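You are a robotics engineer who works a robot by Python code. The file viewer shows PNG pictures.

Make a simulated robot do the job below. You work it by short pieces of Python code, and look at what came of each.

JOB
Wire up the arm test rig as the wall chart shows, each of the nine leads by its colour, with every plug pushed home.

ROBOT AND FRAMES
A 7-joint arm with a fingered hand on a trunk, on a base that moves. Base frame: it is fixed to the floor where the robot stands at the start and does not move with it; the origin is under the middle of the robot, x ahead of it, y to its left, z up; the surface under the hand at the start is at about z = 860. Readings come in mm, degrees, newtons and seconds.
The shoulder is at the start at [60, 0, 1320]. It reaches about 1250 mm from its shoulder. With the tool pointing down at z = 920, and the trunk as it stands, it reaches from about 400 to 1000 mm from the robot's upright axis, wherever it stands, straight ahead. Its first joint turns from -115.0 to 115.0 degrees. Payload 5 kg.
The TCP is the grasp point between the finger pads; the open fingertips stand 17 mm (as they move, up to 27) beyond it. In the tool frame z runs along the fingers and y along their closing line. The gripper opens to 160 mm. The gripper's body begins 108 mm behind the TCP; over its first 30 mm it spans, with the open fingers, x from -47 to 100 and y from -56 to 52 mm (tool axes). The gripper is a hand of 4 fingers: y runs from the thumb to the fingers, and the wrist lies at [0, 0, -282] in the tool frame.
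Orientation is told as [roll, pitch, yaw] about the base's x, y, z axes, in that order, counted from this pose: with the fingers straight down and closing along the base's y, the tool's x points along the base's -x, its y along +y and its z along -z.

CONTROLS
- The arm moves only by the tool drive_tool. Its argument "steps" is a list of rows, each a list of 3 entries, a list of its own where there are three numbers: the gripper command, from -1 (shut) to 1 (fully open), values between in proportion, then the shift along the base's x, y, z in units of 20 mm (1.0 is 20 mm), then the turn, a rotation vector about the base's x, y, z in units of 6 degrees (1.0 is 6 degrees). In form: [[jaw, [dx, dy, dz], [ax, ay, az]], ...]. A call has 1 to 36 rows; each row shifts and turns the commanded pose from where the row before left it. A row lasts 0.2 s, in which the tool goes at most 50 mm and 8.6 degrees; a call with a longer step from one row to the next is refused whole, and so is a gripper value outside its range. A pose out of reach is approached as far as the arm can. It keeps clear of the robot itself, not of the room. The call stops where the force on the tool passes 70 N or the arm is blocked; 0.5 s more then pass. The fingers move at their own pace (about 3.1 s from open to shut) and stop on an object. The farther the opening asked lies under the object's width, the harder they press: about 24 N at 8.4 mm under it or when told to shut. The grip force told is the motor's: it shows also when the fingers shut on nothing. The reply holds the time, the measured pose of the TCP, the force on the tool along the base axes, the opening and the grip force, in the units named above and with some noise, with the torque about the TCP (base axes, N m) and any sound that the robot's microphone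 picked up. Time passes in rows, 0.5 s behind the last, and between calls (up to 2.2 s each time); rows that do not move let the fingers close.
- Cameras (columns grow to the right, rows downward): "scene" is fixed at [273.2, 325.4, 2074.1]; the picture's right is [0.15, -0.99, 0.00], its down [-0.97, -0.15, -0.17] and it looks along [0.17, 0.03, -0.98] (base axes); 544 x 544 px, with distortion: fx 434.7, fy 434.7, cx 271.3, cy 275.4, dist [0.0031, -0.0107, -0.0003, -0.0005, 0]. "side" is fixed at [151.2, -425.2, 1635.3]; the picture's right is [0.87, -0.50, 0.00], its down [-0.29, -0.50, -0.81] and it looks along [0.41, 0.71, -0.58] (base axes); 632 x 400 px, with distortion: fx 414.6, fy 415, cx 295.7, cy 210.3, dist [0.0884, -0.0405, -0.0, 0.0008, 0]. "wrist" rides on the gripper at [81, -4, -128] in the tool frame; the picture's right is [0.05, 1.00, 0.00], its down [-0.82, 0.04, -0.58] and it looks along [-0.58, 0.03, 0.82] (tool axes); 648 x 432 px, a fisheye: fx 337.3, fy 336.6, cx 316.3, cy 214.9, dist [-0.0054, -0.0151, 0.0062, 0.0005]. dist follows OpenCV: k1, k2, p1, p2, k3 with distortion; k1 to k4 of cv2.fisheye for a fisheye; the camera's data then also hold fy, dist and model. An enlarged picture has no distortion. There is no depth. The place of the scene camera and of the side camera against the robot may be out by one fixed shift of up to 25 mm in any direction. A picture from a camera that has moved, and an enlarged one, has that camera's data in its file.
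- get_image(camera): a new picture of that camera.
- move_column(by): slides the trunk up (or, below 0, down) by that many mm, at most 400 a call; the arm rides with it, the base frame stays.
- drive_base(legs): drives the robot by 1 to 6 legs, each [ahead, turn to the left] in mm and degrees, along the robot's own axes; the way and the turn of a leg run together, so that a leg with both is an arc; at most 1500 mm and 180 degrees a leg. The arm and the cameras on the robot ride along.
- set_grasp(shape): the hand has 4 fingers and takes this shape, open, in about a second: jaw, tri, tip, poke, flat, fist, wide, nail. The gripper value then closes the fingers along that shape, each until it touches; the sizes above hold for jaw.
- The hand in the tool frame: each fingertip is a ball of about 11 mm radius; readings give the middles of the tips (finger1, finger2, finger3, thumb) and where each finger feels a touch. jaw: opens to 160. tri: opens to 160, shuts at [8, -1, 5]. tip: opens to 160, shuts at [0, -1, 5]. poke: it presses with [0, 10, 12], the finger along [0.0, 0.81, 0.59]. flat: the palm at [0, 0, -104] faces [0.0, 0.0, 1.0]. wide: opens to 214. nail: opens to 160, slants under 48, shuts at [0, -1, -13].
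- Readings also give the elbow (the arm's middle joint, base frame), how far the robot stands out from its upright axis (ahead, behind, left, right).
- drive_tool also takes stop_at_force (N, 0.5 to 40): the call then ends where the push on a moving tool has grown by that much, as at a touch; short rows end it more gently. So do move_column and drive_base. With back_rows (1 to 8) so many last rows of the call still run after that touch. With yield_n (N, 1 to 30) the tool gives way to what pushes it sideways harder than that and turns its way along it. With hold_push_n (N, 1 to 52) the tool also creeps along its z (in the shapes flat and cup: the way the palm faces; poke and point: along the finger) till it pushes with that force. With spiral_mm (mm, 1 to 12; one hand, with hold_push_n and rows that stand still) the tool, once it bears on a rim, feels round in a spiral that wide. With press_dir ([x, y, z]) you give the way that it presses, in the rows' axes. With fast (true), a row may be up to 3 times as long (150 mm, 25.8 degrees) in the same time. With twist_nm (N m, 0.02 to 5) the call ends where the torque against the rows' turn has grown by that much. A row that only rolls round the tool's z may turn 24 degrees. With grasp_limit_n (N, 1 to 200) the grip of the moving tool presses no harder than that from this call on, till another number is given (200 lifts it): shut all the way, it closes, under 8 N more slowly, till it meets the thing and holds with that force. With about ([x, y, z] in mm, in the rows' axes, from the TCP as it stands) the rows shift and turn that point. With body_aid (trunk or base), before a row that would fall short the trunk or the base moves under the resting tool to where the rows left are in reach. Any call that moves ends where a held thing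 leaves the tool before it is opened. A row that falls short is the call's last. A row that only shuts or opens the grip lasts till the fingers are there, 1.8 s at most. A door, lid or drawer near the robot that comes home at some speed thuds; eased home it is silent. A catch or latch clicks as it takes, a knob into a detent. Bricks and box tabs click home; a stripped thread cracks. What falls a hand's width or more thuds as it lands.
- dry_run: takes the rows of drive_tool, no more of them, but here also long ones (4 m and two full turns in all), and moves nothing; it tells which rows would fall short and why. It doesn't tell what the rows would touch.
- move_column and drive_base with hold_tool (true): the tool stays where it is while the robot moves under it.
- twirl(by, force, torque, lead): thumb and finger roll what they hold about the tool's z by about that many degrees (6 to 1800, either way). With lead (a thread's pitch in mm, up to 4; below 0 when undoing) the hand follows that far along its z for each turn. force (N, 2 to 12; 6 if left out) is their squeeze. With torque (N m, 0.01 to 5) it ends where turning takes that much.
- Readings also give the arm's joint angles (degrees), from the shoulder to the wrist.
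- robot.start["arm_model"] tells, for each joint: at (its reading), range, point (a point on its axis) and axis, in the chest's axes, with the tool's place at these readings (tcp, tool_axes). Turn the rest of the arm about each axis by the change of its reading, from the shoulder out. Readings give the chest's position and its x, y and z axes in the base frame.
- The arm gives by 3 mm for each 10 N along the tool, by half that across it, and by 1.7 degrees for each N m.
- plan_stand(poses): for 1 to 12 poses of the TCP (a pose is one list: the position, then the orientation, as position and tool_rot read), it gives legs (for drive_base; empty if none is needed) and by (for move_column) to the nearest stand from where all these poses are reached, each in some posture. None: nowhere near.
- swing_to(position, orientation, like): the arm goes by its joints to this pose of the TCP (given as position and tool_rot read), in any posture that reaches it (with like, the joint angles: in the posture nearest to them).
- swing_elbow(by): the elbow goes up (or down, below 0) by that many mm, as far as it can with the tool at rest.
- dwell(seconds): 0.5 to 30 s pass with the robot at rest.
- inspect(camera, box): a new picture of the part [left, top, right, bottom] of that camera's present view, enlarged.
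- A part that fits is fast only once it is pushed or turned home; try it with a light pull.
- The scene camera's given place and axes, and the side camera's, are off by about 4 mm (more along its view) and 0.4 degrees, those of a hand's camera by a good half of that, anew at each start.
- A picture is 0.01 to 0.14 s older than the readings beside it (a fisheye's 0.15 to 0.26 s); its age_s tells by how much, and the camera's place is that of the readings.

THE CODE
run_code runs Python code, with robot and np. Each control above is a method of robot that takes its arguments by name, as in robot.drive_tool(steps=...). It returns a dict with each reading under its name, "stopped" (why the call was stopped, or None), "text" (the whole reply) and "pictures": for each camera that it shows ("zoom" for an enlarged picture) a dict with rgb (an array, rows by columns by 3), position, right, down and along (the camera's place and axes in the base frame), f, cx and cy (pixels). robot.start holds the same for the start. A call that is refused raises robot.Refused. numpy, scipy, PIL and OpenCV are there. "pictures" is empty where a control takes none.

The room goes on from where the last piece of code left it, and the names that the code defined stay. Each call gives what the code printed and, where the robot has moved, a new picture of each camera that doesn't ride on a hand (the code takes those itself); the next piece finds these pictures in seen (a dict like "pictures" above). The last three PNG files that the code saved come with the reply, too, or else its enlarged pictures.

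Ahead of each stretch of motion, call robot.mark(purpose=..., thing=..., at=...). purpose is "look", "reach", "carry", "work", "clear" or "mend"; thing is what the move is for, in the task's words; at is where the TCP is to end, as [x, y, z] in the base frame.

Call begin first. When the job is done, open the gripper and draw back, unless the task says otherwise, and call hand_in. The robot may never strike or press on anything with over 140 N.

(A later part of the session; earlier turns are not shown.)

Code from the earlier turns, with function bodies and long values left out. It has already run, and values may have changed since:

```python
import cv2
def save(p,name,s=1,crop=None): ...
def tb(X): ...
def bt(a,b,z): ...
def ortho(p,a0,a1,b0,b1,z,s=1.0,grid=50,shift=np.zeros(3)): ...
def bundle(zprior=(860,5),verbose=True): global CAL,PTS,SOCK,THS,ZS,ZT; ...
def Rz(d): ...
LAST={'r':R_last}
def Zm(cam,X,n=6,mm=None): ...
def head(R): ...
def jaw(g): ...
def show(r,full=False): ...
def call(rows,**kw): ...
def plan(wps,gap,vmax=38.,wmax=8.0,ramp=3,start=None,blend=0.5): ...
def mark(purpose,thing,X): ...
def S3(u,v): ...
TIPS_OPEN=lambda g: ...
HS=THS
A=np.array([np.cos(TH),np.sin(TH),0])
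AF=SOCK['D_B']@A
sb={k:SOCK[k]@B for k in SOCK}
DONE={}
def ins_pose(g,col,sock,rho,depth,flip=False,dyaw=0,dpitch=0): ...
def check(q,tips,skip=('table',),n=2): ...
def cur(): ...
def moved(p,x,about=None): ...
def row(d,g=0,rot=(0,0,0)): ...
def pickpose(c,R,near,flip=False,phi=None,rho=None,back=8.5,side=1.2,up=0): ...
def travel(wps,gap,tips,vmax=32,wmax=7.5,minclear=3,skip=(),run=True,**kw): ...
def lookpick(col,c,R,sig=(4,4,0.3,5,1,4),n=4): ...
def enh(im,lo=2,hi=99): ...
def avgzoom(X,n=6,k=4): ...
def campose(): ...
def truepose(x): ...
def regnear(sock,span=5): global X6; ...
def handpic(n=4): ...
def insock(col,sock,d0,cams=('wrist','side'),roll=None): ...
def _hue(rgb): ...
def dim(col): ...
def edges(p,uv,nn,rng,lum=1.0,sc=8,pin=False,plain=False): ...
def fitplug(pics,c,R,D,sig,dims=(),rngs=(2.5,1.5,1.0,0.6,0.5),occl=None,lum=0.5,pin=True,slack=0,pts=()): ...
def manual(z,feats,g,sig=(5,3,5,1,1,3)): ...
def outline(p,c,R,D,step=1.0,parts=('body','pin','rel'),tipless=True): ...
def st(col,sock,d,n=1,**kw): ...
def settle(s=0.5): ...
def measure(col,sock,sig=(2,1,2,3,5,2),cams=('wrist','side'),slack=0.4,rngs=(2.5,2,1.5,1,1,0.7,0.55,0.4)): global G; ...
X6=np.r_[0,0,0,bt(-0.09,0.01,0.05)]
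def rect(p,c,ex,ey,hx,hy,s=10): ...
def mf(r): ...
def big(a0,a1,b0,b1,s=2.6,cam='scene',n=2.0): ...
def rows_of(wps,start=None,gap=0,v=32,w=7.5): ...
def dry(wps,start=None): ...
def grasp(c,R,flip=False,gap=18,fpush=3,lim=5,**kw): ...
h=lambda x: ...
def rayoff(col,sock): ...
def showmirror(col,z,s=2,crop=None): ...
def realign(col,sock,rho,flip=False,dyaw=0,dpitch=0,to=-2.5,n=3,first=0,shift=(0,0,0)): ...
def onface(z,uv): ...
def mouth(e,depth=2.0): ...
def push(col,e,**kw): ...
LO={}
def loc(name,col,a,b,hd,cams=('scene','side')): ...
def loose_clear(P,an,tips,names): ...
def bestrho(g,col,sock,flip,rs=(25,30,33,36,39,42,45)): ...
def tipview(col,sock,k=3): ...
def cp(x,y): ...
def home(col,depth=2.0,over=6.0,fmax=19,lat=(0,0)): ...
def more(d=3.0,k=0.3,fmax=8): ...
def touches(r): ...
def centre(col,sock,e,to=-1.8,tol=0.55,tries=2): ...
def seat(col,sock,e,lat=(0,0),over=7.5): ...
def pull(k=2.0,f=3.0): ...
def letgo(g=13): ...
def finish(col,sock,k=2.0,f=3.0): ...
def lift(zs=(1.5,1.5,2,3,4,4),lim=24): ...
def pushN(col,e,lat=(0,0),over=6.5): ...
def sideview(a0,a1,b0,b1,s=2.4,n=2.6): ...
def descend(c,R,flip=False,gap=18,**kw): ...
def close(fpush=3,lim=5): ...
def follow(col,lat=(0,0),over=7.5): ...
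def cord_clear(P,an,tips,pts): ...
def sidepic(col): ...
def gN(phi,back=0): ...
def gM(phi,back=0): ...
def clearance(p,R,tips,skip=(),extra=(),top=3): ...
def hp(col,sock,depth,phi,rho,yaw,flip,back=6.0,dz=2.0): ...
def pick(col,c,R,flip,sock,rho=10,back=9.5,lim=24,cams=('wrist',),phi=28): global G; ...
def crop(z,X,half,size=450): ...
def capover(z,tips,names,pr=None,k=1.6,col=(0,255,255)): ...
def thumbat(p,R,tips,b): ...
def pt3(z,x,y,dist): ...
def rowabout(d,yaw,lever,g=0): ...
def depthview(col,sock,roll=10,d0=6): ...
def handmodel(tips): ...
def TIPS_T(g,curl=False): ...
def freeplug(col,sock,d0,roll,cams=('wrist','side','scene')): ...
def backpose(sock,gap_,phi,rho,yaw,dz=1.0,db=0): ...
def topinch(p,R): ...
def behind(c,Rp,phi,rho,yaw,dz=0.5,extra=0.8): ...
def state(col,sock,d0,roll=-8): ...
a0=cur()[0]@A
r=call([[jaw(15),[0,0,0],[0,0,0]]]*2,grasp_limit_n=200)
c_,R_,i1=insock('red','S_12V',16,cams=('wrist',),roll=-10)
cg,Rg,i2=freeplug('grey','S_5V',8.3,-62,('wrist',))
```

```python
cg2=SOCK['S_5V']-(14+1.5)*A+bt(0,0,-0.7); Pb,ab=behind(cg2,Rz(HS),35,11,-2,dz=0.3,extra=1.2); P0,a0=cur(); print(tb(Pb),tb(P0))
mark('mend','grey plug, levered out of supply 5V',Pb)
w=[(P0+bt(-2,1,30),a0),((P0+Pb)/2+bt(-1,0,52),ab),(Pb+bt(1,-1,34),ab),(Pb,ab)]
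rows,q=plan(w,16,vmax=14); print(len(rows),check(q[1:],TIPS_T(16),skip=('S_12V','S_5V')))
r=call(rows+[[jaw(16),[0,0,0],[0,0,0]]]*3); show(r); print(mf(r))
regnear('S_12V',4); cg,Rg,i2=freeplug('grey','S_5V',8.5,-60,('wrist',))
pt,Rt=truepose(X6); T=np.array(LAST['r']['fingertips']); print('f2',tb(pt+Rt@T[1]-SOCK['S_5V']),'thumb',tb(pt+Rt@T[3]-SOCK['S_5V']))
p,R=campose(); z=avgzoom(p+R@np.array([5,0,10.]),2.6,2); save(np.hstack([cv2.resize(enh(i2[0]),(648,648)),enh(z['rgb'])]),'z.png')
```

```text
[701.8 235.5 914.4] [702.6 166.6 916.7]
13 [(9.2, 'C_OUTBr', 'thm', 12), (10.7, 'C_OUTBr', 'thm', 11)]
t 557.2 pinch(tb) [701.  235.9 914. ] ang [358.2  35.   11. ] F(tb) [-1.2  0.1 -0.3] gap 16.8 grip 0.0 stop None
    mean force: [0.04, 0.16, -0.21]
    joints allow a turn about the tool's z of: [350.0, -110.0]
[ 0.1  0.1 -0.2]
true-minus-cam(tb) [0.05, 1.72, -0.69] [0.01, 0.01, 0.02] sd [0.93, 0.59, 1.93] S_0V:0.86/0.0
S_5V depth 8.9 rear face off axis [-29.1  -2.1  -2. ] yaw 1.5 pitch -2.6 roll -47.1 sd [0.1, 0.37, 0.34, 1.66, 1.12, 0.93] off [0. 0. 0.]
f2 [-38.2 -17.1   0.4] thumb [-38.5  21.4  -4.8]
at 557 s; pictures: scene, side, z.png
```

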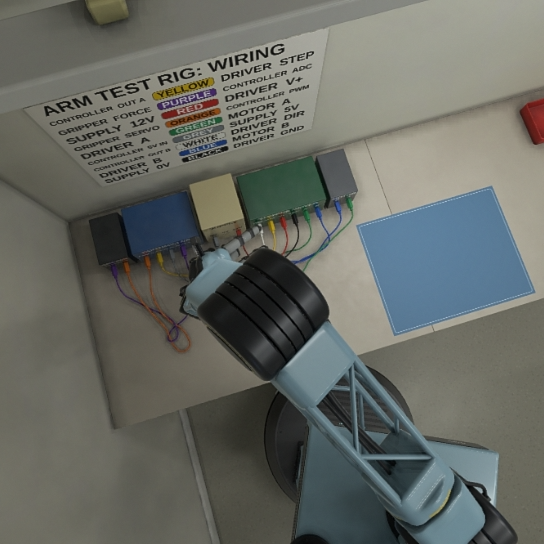

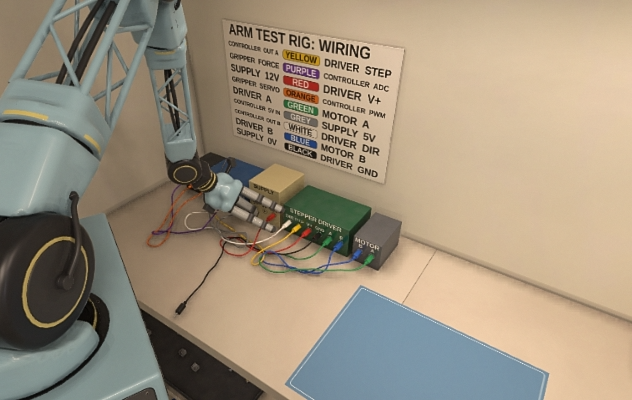

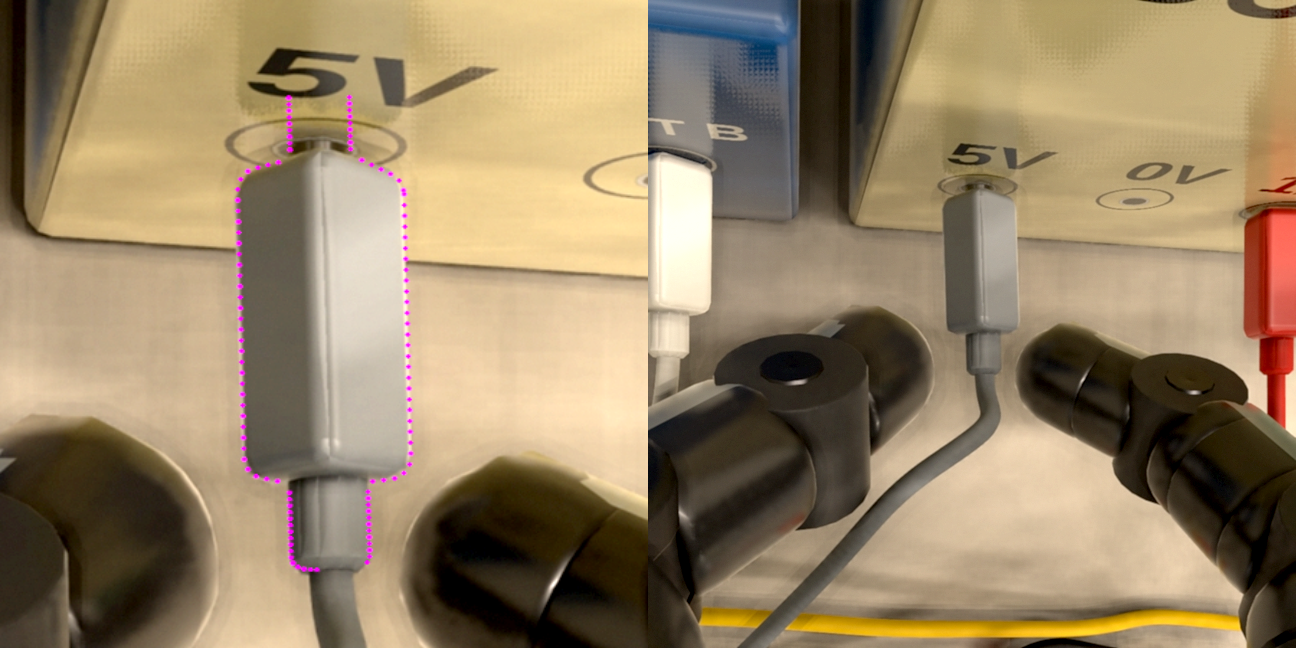

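```python
r=call([row((0,-1.9,0.8),g=9),row((0,0,0),g=2),row((0,0,0),g=2),row((1.5,0,0.3),g=2),row((2.3,0,0),g=2),row((2.3,0,0),g=2),row((2,0,0),g=2)]+[row((0,0,0),g=2)]*2,grasp_limit_n=24,stop_at_force=15); show(r); print(mf(r),r['fingertips'],r['wrist_torque'])
regnear('S_12V',4); cg,Rg,i2=freeplug('grey','S_5V',10,-50,('wrist',))
p,R=campose(); z=avgzoom(p+R@np.array([5,0,10.]),2.6,2); save(np.hstack([cv2.resize(enh(i2[0]),(648,648)),enh(z['rgb'])]),'z.png')
```

```text
t 559.7 pinch(tb) [702.5 235.2 913.6] ang [358.4  34.5  11. ] F(tb) [-10.7   0.4   0.5] gap 2.7 grip 23.4 stop None
    mean force: [-10.73, -4.42, -0.05]
    touch: [-, [5.9, 2.4, 5.6], -, [7.2, -7.1, 5.6]]
    joints allow a turn about the tool's z of: [350.0, -110.0]
[-11.6   0.6  -0.1] [[29.6, 102.4, 1.1], [-0.6, 5.5, 4.4], [-30.4, 97.7, 2.8], [0.3, -12.5, 2.0]] [-0.06, 0.05, 0.07]
true-minus-cam(tb) [-0.31, 2.95, -1.18] [0.01, 0.01, 0.02] sd [1.06, 0.71, 2.29] S_0V:0.81/0.0
S_5V depth 11.7 rear face off axis [-26.3   1.9  -1.6] yaw -3.2 pitch 2.5 roll -69.5 sd [0.37, 0.65, 0.89, 3.01, 1.46, 1.64] off [0. 0. 0.]
at 560 s; pictures: scene, side, z.png
```

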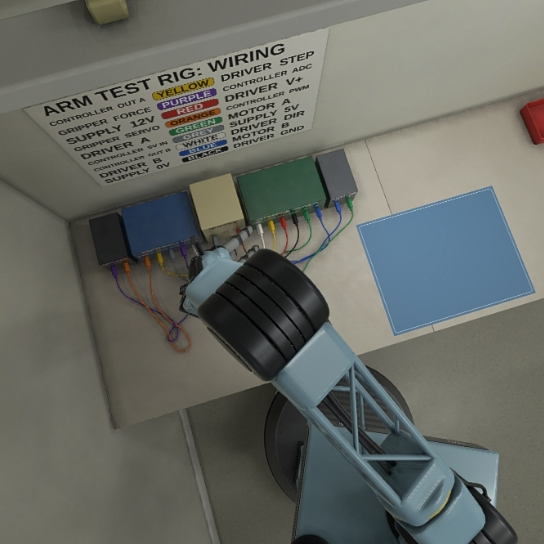

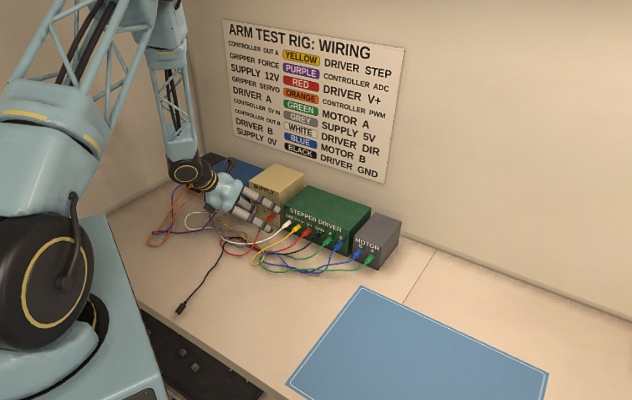

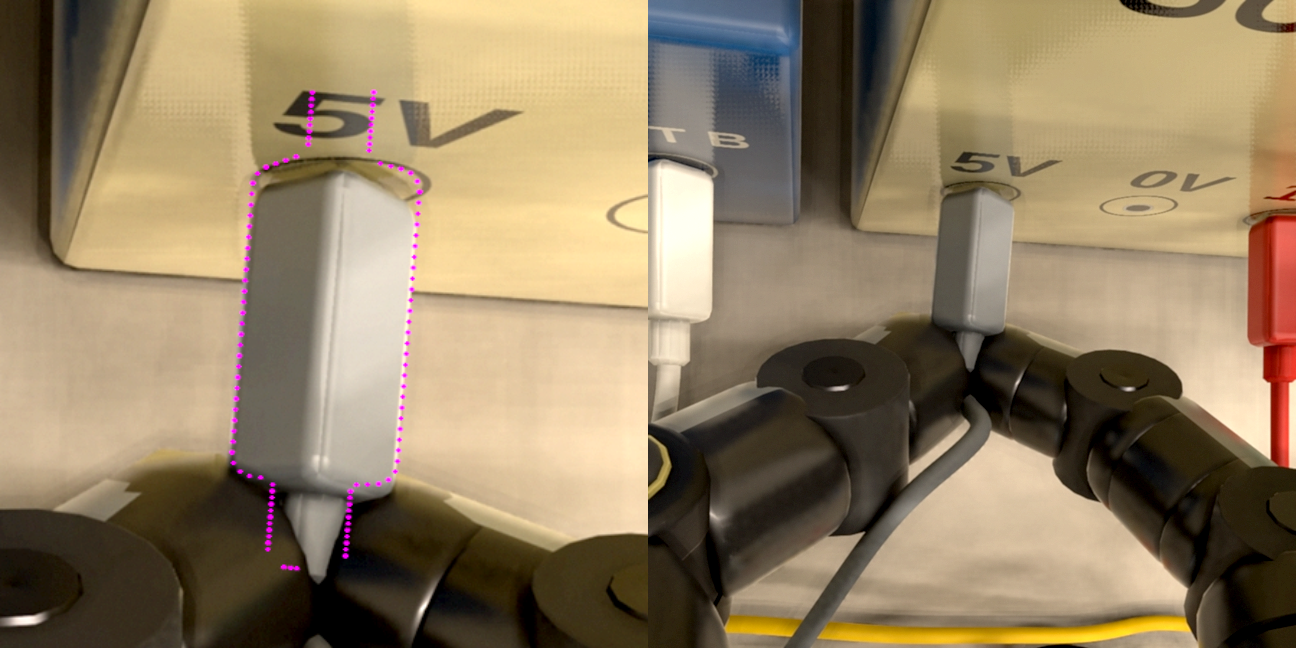

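```python
r=call([row((0.5,-1.0,0.3),g=2),row((1.2,-0.7,0.3),g=2),row((1.5,0,0),g=2)]+[row((0,0,0),g=2)]*3,stop_at_force=8); show(r); print(mf(r),r['fingertips'],r['wrist_torque'])
regnear('S_12V',4); print(clearance(*truepose(X6),r['fingertips'],skip=('S_5V',)))
p,R=campose(); z=avgzoom(SOCK['S_5V']-12*A-X6[:3],6,3); z2=avgzoom(p+R@np.array([5,0,10.]),2.6,2); save(np.hstack([enh(z['rgb']),enh(z2['rgb'])]),'z.png')
```

```text
t 561.1 pinch(tb) [702.3 233.6 915.2] ang [358.8  34.3  11. ] F(tb) [-17.3   1.5   0. ] gap 2.7 grip 23.5 stop None
    mean force: [-16.29, -5.86, -0.01]
    touch: [-, [6.3, 1.3, 5.6], -, [6.9, -8.2, 5.2]]
    joints allow a turn about the tool's z of: [350.0, -110.0]
[-17.2   1.7  -0. ] [[30.6, 95.9, 4.4], [-0.6, 5.5, 4.4], [-30.2, 95.1, 3.8], [0.3, -12.5, 2.0]] [-0.08, 0.07, 0.14]
true-minus-cam(tb) [0.73, 3.34, -0.88] [0.01, 0.01, 0.02] sd [0.94, 0.63, 2.06] S_0V:0.84/0.0
[(3.5, 'supply', 'f1d'), (7.7, 'driver', 'f1d'), (12.0, 'C_OUTBr', 'thm')]
at 561 s; pictures: scene, side, z.png
```

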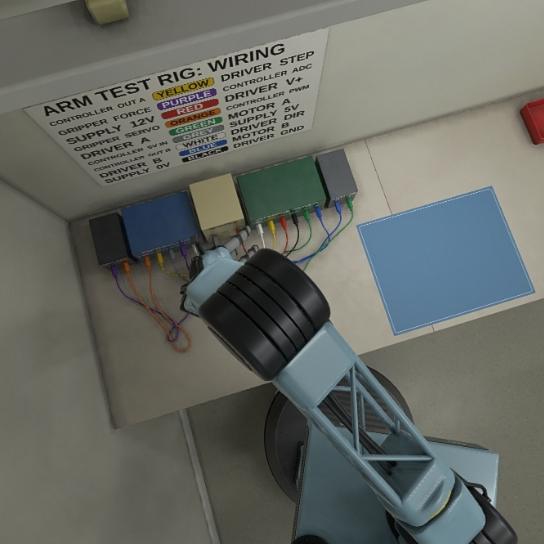

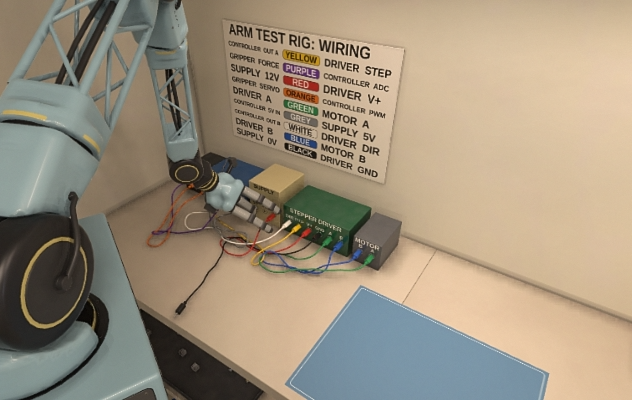

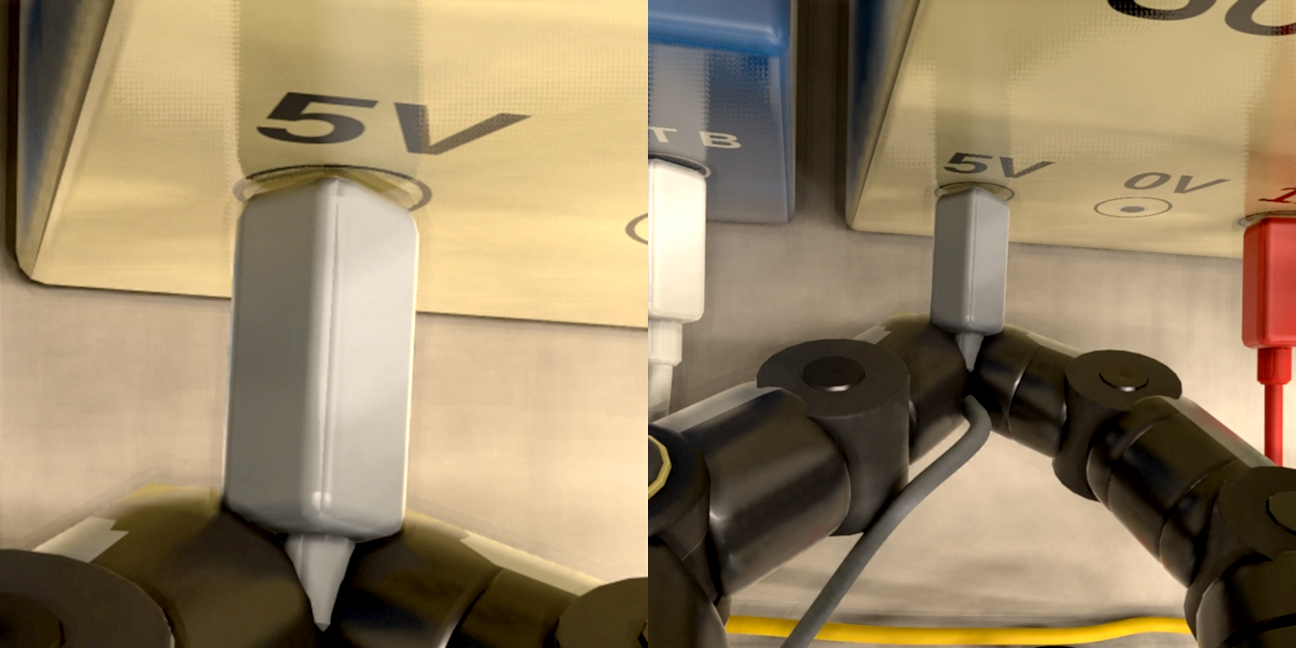

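```python
a0=cur()[0]@A
r=call([row((-3,0.3,0),g=2)]*3+[row((-1.9,0,0),g=1)]*2+[row((0,0,0),g=1)]*3); show(r); print('pull',mf(r),cur()[0]@A-a0,r['fingertips'])
regnear('S_12V',4)
p,R=campose(); z=avgzoom(SOCK['S_5V']-12*A-X6[:3],6,3); z2=avgzoom(p+R@np.array([5,0,10.]),2.6,2); save(np.hstack([enh(z['rgb']),enh(z2['rgb'])]),'z.png')
```

```text
t 562.8 pinch(tb) [701.8 232.9 914.2] ang [358.2  34.8  11.1] F(tb) [ 3.8 -0.5  0.2] gap 2.0 grip 24.2 stop None
    mean force: [3.4, 1.4, -0.08]
    touch: [-, -, -, [5.5, -6.0, 5.2]]
    joints allow a turn about the tool's z of: [350.0, -110.0]
pull [ 3.7 -0.2 -0.1] -0.4430052388917147 [[30.6, 95.9, 4.4], [-0.1, 3.8, 4.0], [-30.2, 95.1, 3.8], [0.6, -11.0, 2.1]]
true-minus-cam(tb) [-0.62, 1.85, -0.9] [0.01, 0.01, 0.01] sd [0.98, 0.59, 2.09] S_0V:0.84/0.0
at 563 s; pictures: scene, side, z.png
```

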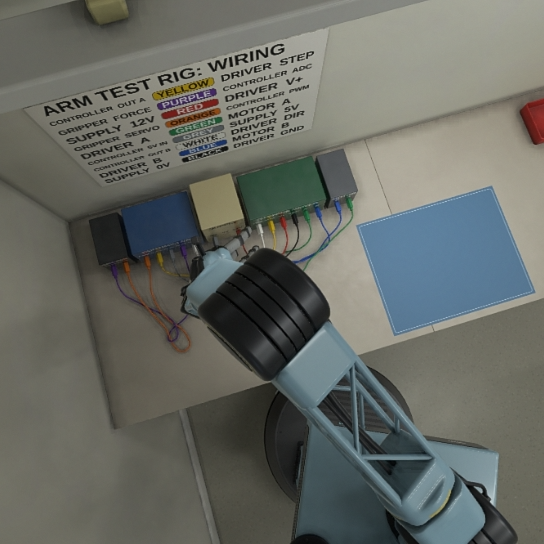

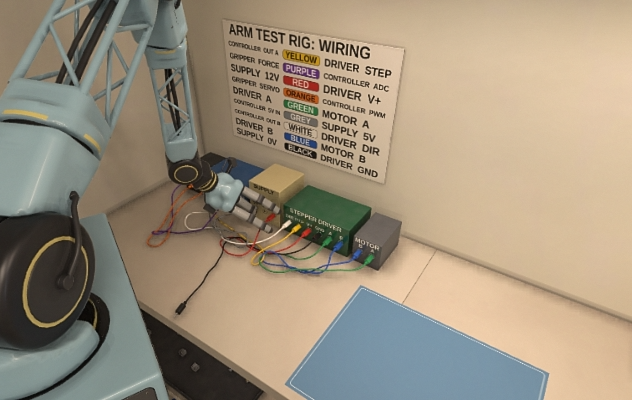

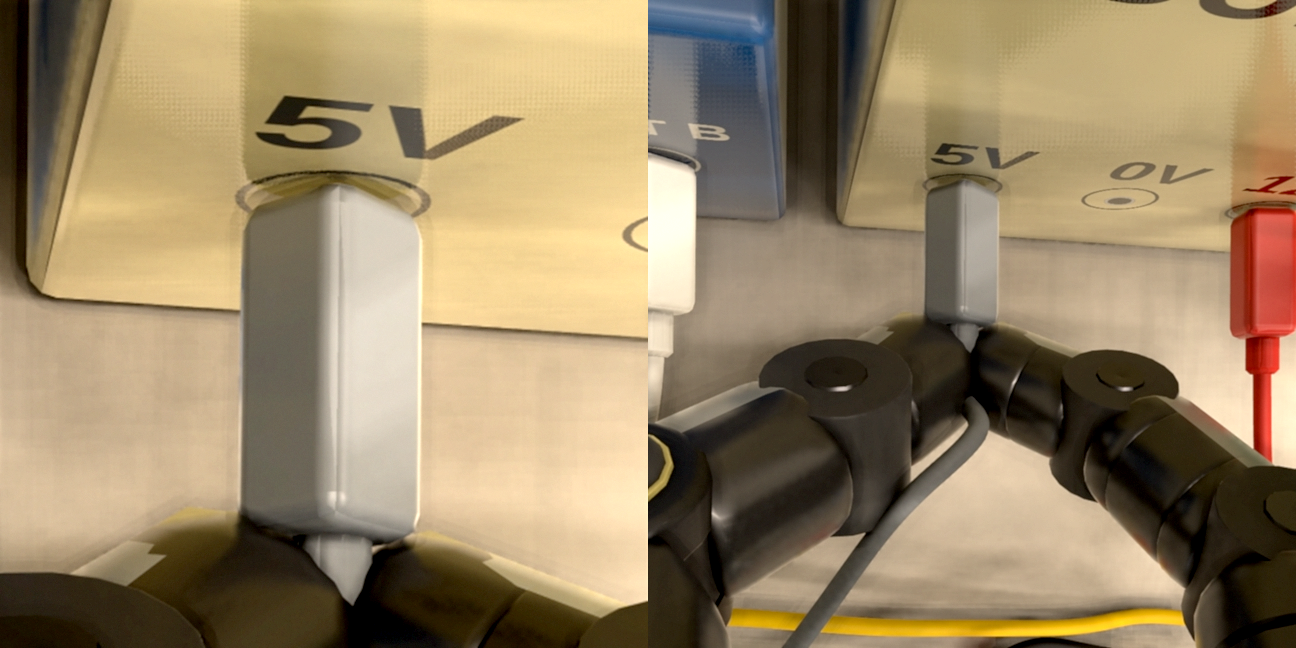

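```python
mark('clear','grey plug',cur()[0])
r=call([row((1.8,0,0),g=1),[jaw(16),[0,0,0],[0,0,0]],[jaw(16),[0,0,0],[0,0,0]]],grasp_limit_n=200); show(r)
regnear('S_12V',4); c_,R_,i1=insock('grey','S_5V',10,cams=('wrist',),roll=-52); c_,R_,i2=insock('red','S_12V',16,cams=('wrist',),roll=-10); c_,R_,i3=insock('white','C_OUTB',14,cams=('wrist',),roll=23)
save(np.hstack([enh(i) for i in i1+i2+i3]),'z.png')
ims=loc('black2','black',362,167,-153); save(np.hstack([enh(i) for i in ims]),'s.png')
```

```text
t 564.4 pinch(tb) [701.6 232.1 914.2] ang [358.3  34.9  11.1] F(tb) [ 1.1  0.  -0.1] gap 17.4 grip 0.1 stop None
    mean force: [0.09, 0.11, -0.15]
    joints allow a turn about the tool's z of: [350.0, -110.0]
true-minus-cam(tb) [1.09, 3.41, -0.71] [0.01, 0.01, 0.02] sd [0.91, 0.58, 1.96] S_0V:0.84/0.0
S_5V depth 9.4 of 10 yaw -0.3 pitch -1.7 roll -40.3 sd 0.09
S_12V depth 16.1 of 16 yaw 0.1 pitch -0.8 roll -16.6 sd 0.07
C_OUTB depth 14.0 of 14 yaw 0.2 pitch -2.4 roll 34.8 sd 0.07
black [361.9 165.7 865.5] heading -153.4 pitch 0.5 roll -0.9 sd [0.22, 0.21, 0.41, 2.72, 1.36, 0.94]
at 564 s; pictures: scene, side, z.png, s.png
```

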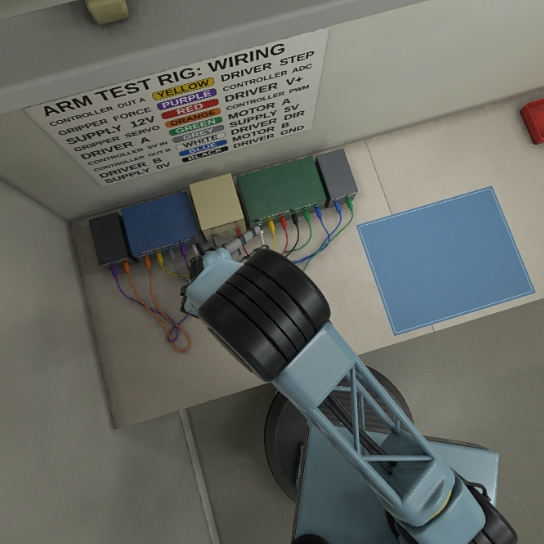

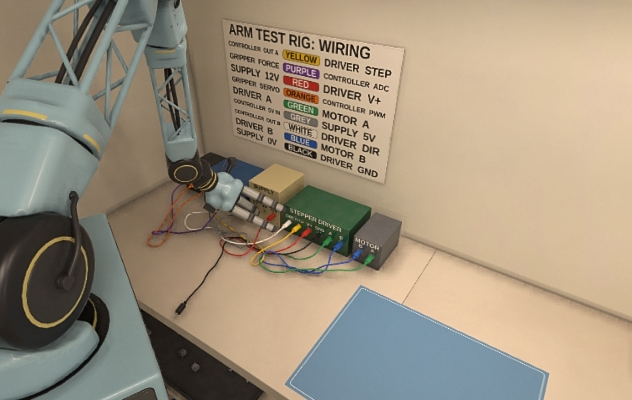

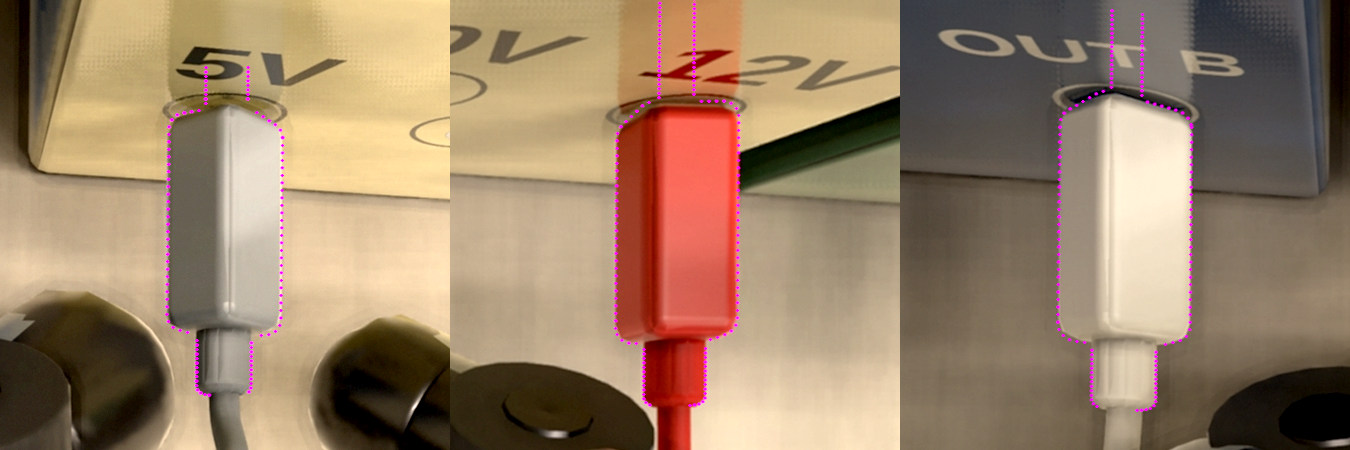

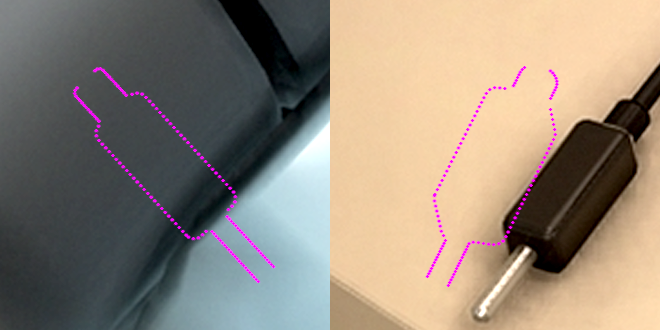

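```python
p0=campose()[0]; ims=[]
for k in ('C_OUTB','S_5V','S_12V'):
    z=moved(avgzoom(SOCK[k]-18*A-X6[:3],5,4),X6,p0); print(tb(z['position']))
    im=enh(ortho(z,AF-42,AF+8,sb[k]-13,sb[k]+13,ZS,16)); 
    for a in (0,-28,-36): y=int((8-a)*16); im[y,:25]=(0,255,255); im[y,-25:]=(0,255,255)
    ims.append(im)
save(np.hstack(ims),'z.png')
ims=loc('black2','black',360,148,-153,cams=('side',)); save(np.hstack([enh(i) for i in ims]),'s.png')
```

```text
[ 704.3  265.4 1053.6]
[ 704.3  265.4 1053.6]
[ 704.3  265.4 1053.6]
black [361.9 148.9 865.3] heading -153.3 pitch 2.6 roll -6.5 sd [0.45, 0.25, 0.5, 2.24, 1.04, 0.5]
at 564 s; pictures: z.png, s.png
```

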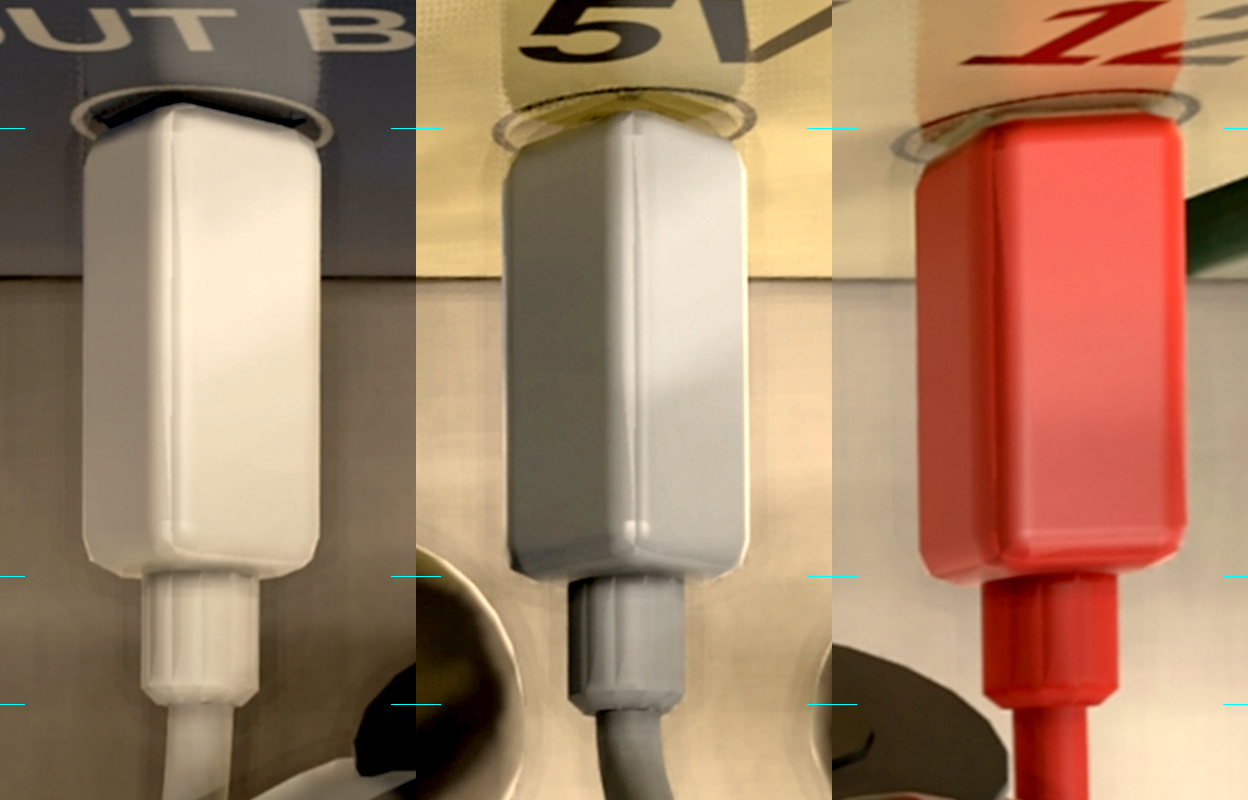

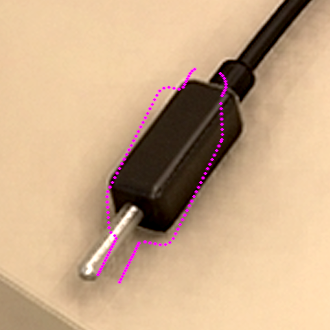

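```python
mark('work','grey plug, pressed home in supply 5V',cur()[0]+1*A)
r=call([row((0,0.2,0),g=9),row((0,0,0),g=2),row((0,0,0),g=2)]+[row((2.2,0,0),g=2)]*5+[row((0,0,0),g=2)]*3,grasp_limit_n=24,stop_at_force=19); show(r); print(mf(r),r['fingertips'],r['wrist_torque'])
def seatview(ks=('C_OUTB','S_5V','S_12V'),reg='S_12V'):
    if reg: regnear(reg,4)
    p0=campose()[0]; ims=[]
    for k in ks:
        z=moved(avgzoom(SOCK[k]-18*A-X6[:3],5,4),X6,p0)
        im=enh(ortho(z,AF-42,AF+8,sb[k]-13,sb[k]+13,ZS,16)); 
        for a in (0,-28,-36): y=int((8-a)*16); im[y,:25]=(0,255,255); im[y,-25:]=(0,255,255)
        ims.append(im)
    save(np.hstack(ims),'z.png')
seatview()
```

```text
t 567.4 pinch(tb) [700.  234.3 913. ] ang [358.8  34.2  11.1] F(tb) [-5.1  0.9 -0.3] gap 6.1 grip 23.0 stop stopped in row 10: the force on the tool changed by as much as was asked; the commanded pose now lies on the row's line, as far along as the tool got
    mean force: [-17.65, -5.41, -0.15]
    touch: [-, [6.9, 4.1, 7.5], -, [9.7, -9.7, 7.2]]
    joints allow a turn about the tool's z of: [350.0, -110.0]
    stopped in row 10: the force on the tool changed by as much as was asked; the commanded pose now lies on the row's line, as far along as the tool got
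[-18.3   2.6  -0.1] [[29.6, 100.2, 1.9], [0.2, 6.5, 3.0], [-30.0, 107.3, -1.2], [-0.2, -10.9, 2.3]] [-0.03, 0.01, 0.08]
true-minus-cam(tb) [0.66, 2.39, -0.65] [0.01, 0.01, 0.02] sd [0.89, 0.59, 1.93] S_0V:0.82/0.0
at 567 s; pictures: scene, side, z.png
```

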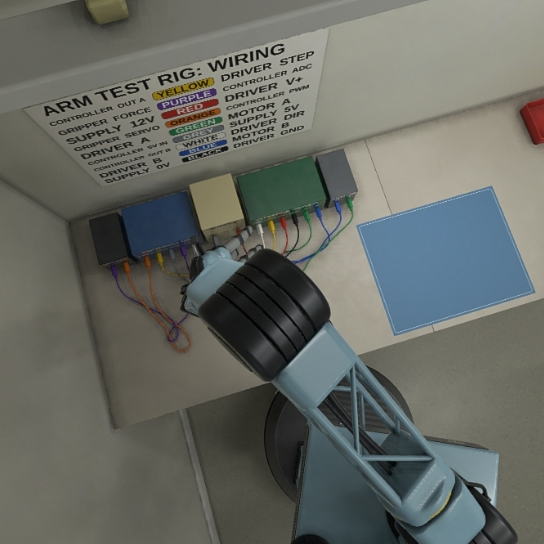

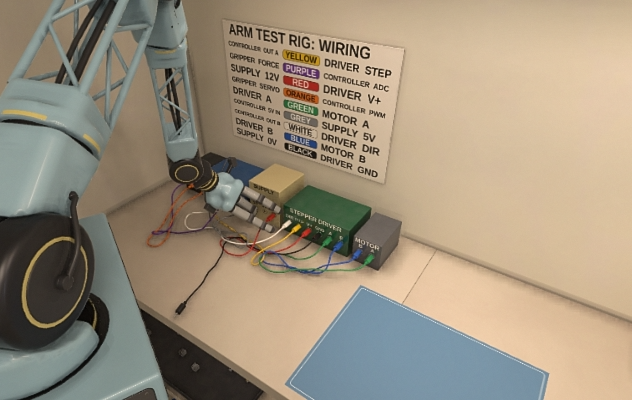

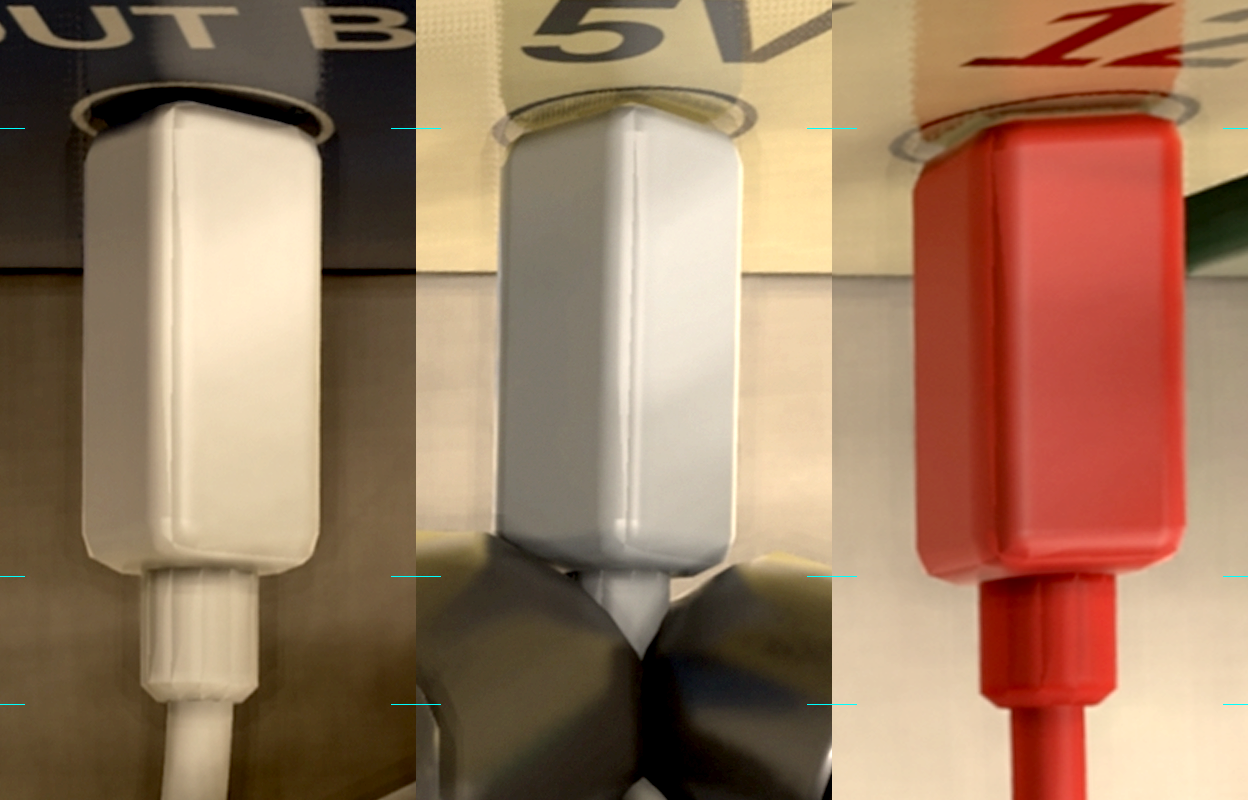

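```python
mark('clear','grey plug',cur()[0]+[0,0,70])
r=call([row((-2.2,0,0),g=3),[jaw(16),[0,0,0],[0,0,0]],[jaw(16),[0,0,0],[0,0,0]]],grasp_limit_n=200); show(r)
seatview()
ims=loc('black2','black',365,146,-150,cams=('side',)); c,R=LO['black2']; ims=loc('black2','black',*tb(c)[:2],head(R)-HS,cams=('side',)); save(np.hstack([enh(i) for i in ims]),'s.png')
c,R=LO['black2']; Pk,ak=pickpose(c,R,235,False,phi=30,rho=10.5,back=13.0); print(tb(Pk),ak)
P0,a0=cur()
wA=[(P0+bt(-3,0,35),a0),(bt(640,225,ZT+150),a0+[-18,-3,0])]
wB=[(bt(480,185,ZT+135),np.array([285,29,10])),(Pk+[0,0,55],ak+[3,0,0]),(Pk+[0,0,18],ak)]
g=gN(28,3); Pi,ai,Ri,pi_=ins_pose(g,'black','S_0V',6,-6,False,-3.5); ai[0]+=360
w1=[(Pk+[0,0,50],ak),(bt(520,170,ZT+130),np.array([310,29,8])),(Pi-12*A+[0,0,55],ai),(Pi,ai)]
dry(wA+wB+[(Pk,ak)]+w1)
```

```text
t 569.1 pinch(tb) [701.7 233.1 914.5] ang [358.6  34.4  11. ] F(tb) [-0.8 -0.4  0.1] gap 16.2 grip 0.1 stop None
    mean force: [0.04, -0.18, 0.22]
    joints allow a turn about the tool's z of: [350.0, -110.0]
true-minus-cam(tb) [0.18, 3.21, -1.04] [0.01, 0.01, 0.02] sd [1.0, 0.64, 2.18] S_0V:0.83/0.0
black [365.1 149.2 865.3] heading -163.1 pitch 3.6 roll -12.4 sd [0.45, 0.22, 0.5, 1.44, 0.86, 0.44]
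black [365.1 149.3 865.3] heading -163.9 pitch 2.4 roll -12.0 sd [0.4, 0.31, 0.5, 1.45, 0.92, 0.47]
[377.9 151.7 875.6] [221.4  30.   10.5]
13 every row is in reach
fingertips at the last pose, as now bent (base frame): [[621.0, 380.0, 943.0], [568.0, 469.0, 899.0], [573.0, 359.0, 914.0], [552.0, 506.0, 897.0]]
at 569 s; pictures: scene, side, z.png, s.png
```

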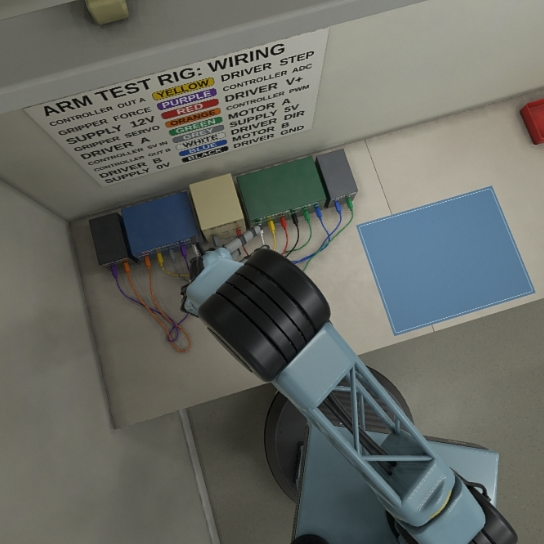

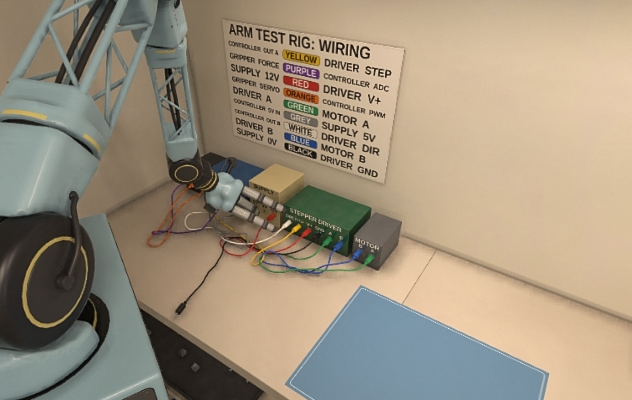

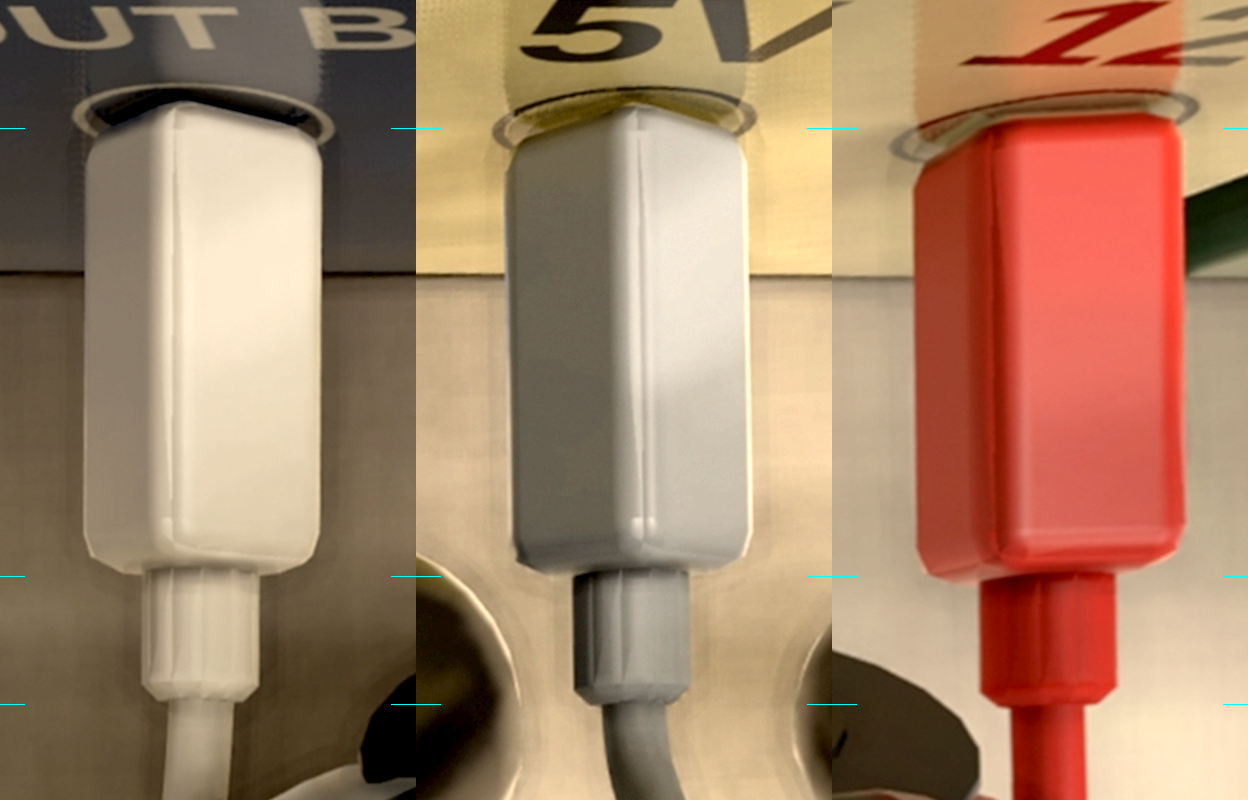

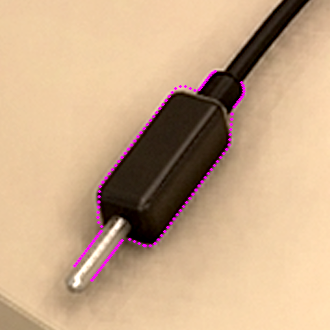

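```python
mark('reach','black plug',Pk)
wA=[(P0+bt(-2,0,38),a0),(bt(640,222,ZT+150),a0+[-22,-3,0])]
r=travel(wA,lambda f,q:16+30*max(0,f-0.6)/0.4,TIPS_T(20),skip=('S_5V',))
r=robot.set_grasp(shape='nail'); LAST['r']=r; show(r)
ims=loc('black2','black',365,149,-162,cams=('side',)); save(big(320,780,-50,400,s=2.0),'s.png')
```

```text
rows 7 clear [(14.8, 'C_OUTBr', 'thm', 0), (27.4, 'supply', 'thd', 1)]
t 571.1 pinch(tb) [ 641.3  223.3 1010.4] ang [336.5  31.4  11.2] F(tb) [ 0.4  0.1 -0.3] gap 44.2 grip 0.0 stop None
    joints allow a turn about the tool's z of: [360.0, -20.0]
   rows 7 err [1.3 1.3 0.9] [-0.1 -0.1  0.2] q [-53.0, 44.4, 10.0, 114.6, -76.1, 40.3, -146.8]
t 572.0 pinch(tb) [ 641.   222.9 1010. ] ang [336.8  31.3  11.1] F(tb) [ 0.1 -0.   0.3] gap 158.8 grip 0.1 stop None
black [365.1 149.3 865.3] heading -163.8 pitch 2.5 roll -12.1 sd [0.4, 0.3, 0.5, 1.43, 0.91, 0.47]
at 572 s; pictures: scene, side, s.png
```

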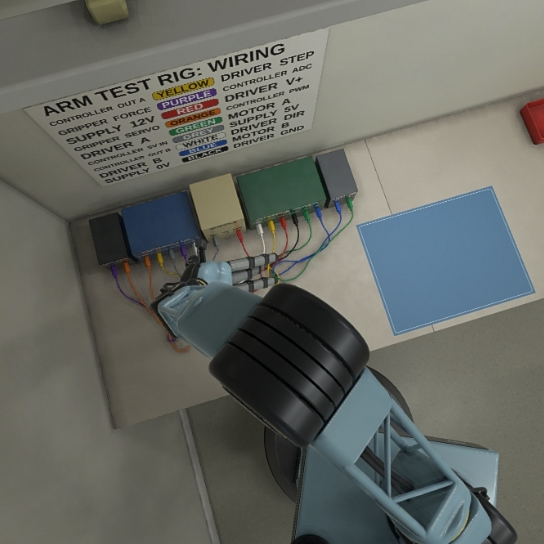

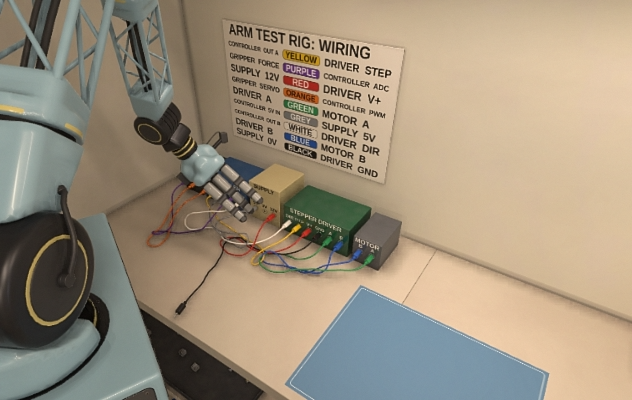

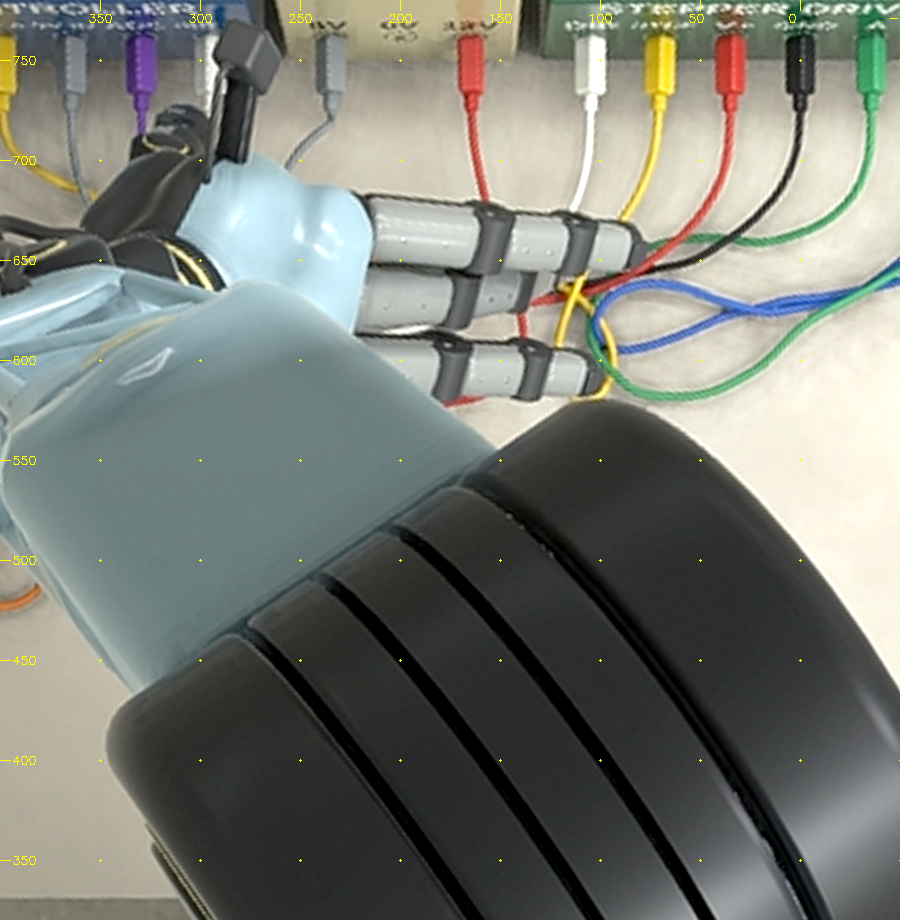

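```python
zgw=avgzoom(SOCK['S_5V']-55*A,4,2)
c,R=LO['black2']; R=Rz(HS-162); Pk,ak=pickpose(c,R,235,False,phi=30,rho=10.5,back=13.0)
wB=[(bt(480,185,ZT+135),np.array([285,29,10])),(Pk+[0,0,55],ak+[3,0,0]),(Pk+[0,0,18],ak)]
r=travel(wB,18,TIPS_OPEN(18))
settle()
c3,R3,im=lookpick('black',c,R,sig=(4,4,0.3,5,1,5)); print(LAST['r']['fingertips'])
zgs=Zm('side',SOCK['S_5V']-55*A,6)
save(np.hstack([enh(im),cv2.resize(enh(zgw['rgb']),(500,500))]),'z.png'); save(enh(zgs['rgb']),'s.png',1.5)
```

```text
rows 22 clear [(18.7, 'table', 'thd', 21), (27.6, 'table', 'thd', 20)]
t 576.9 pinch(tb) [377.2 150.4 893. ] ang [197.8  30.2  10.7] F(tb) [ 0.3  0.8 -0.4] gap 19.0 grip 0.2 stop None
    joints allow a turn about the tool's z of: [320.0, -140.0]
   rows 22 err [-0.7 -1.7 -0.6] [-0.2  0.2  0.2] q [-34.1, 54.9, 13.3, 123.1, -1.3, 33.2, -89.8]
wrist fit [362.  148.9 865.3] heading -166.8 roll -8.9 shift [-3.1 -0.4  0. ]
[[29.3, 123.4, -12.8], [-0.2, 19.8, -11.9], [-30.0, 124.7, -15.7], [0.0, -22.7, -13.9]]
at 577 s; pictures: scene, side, z.png, s.png
```

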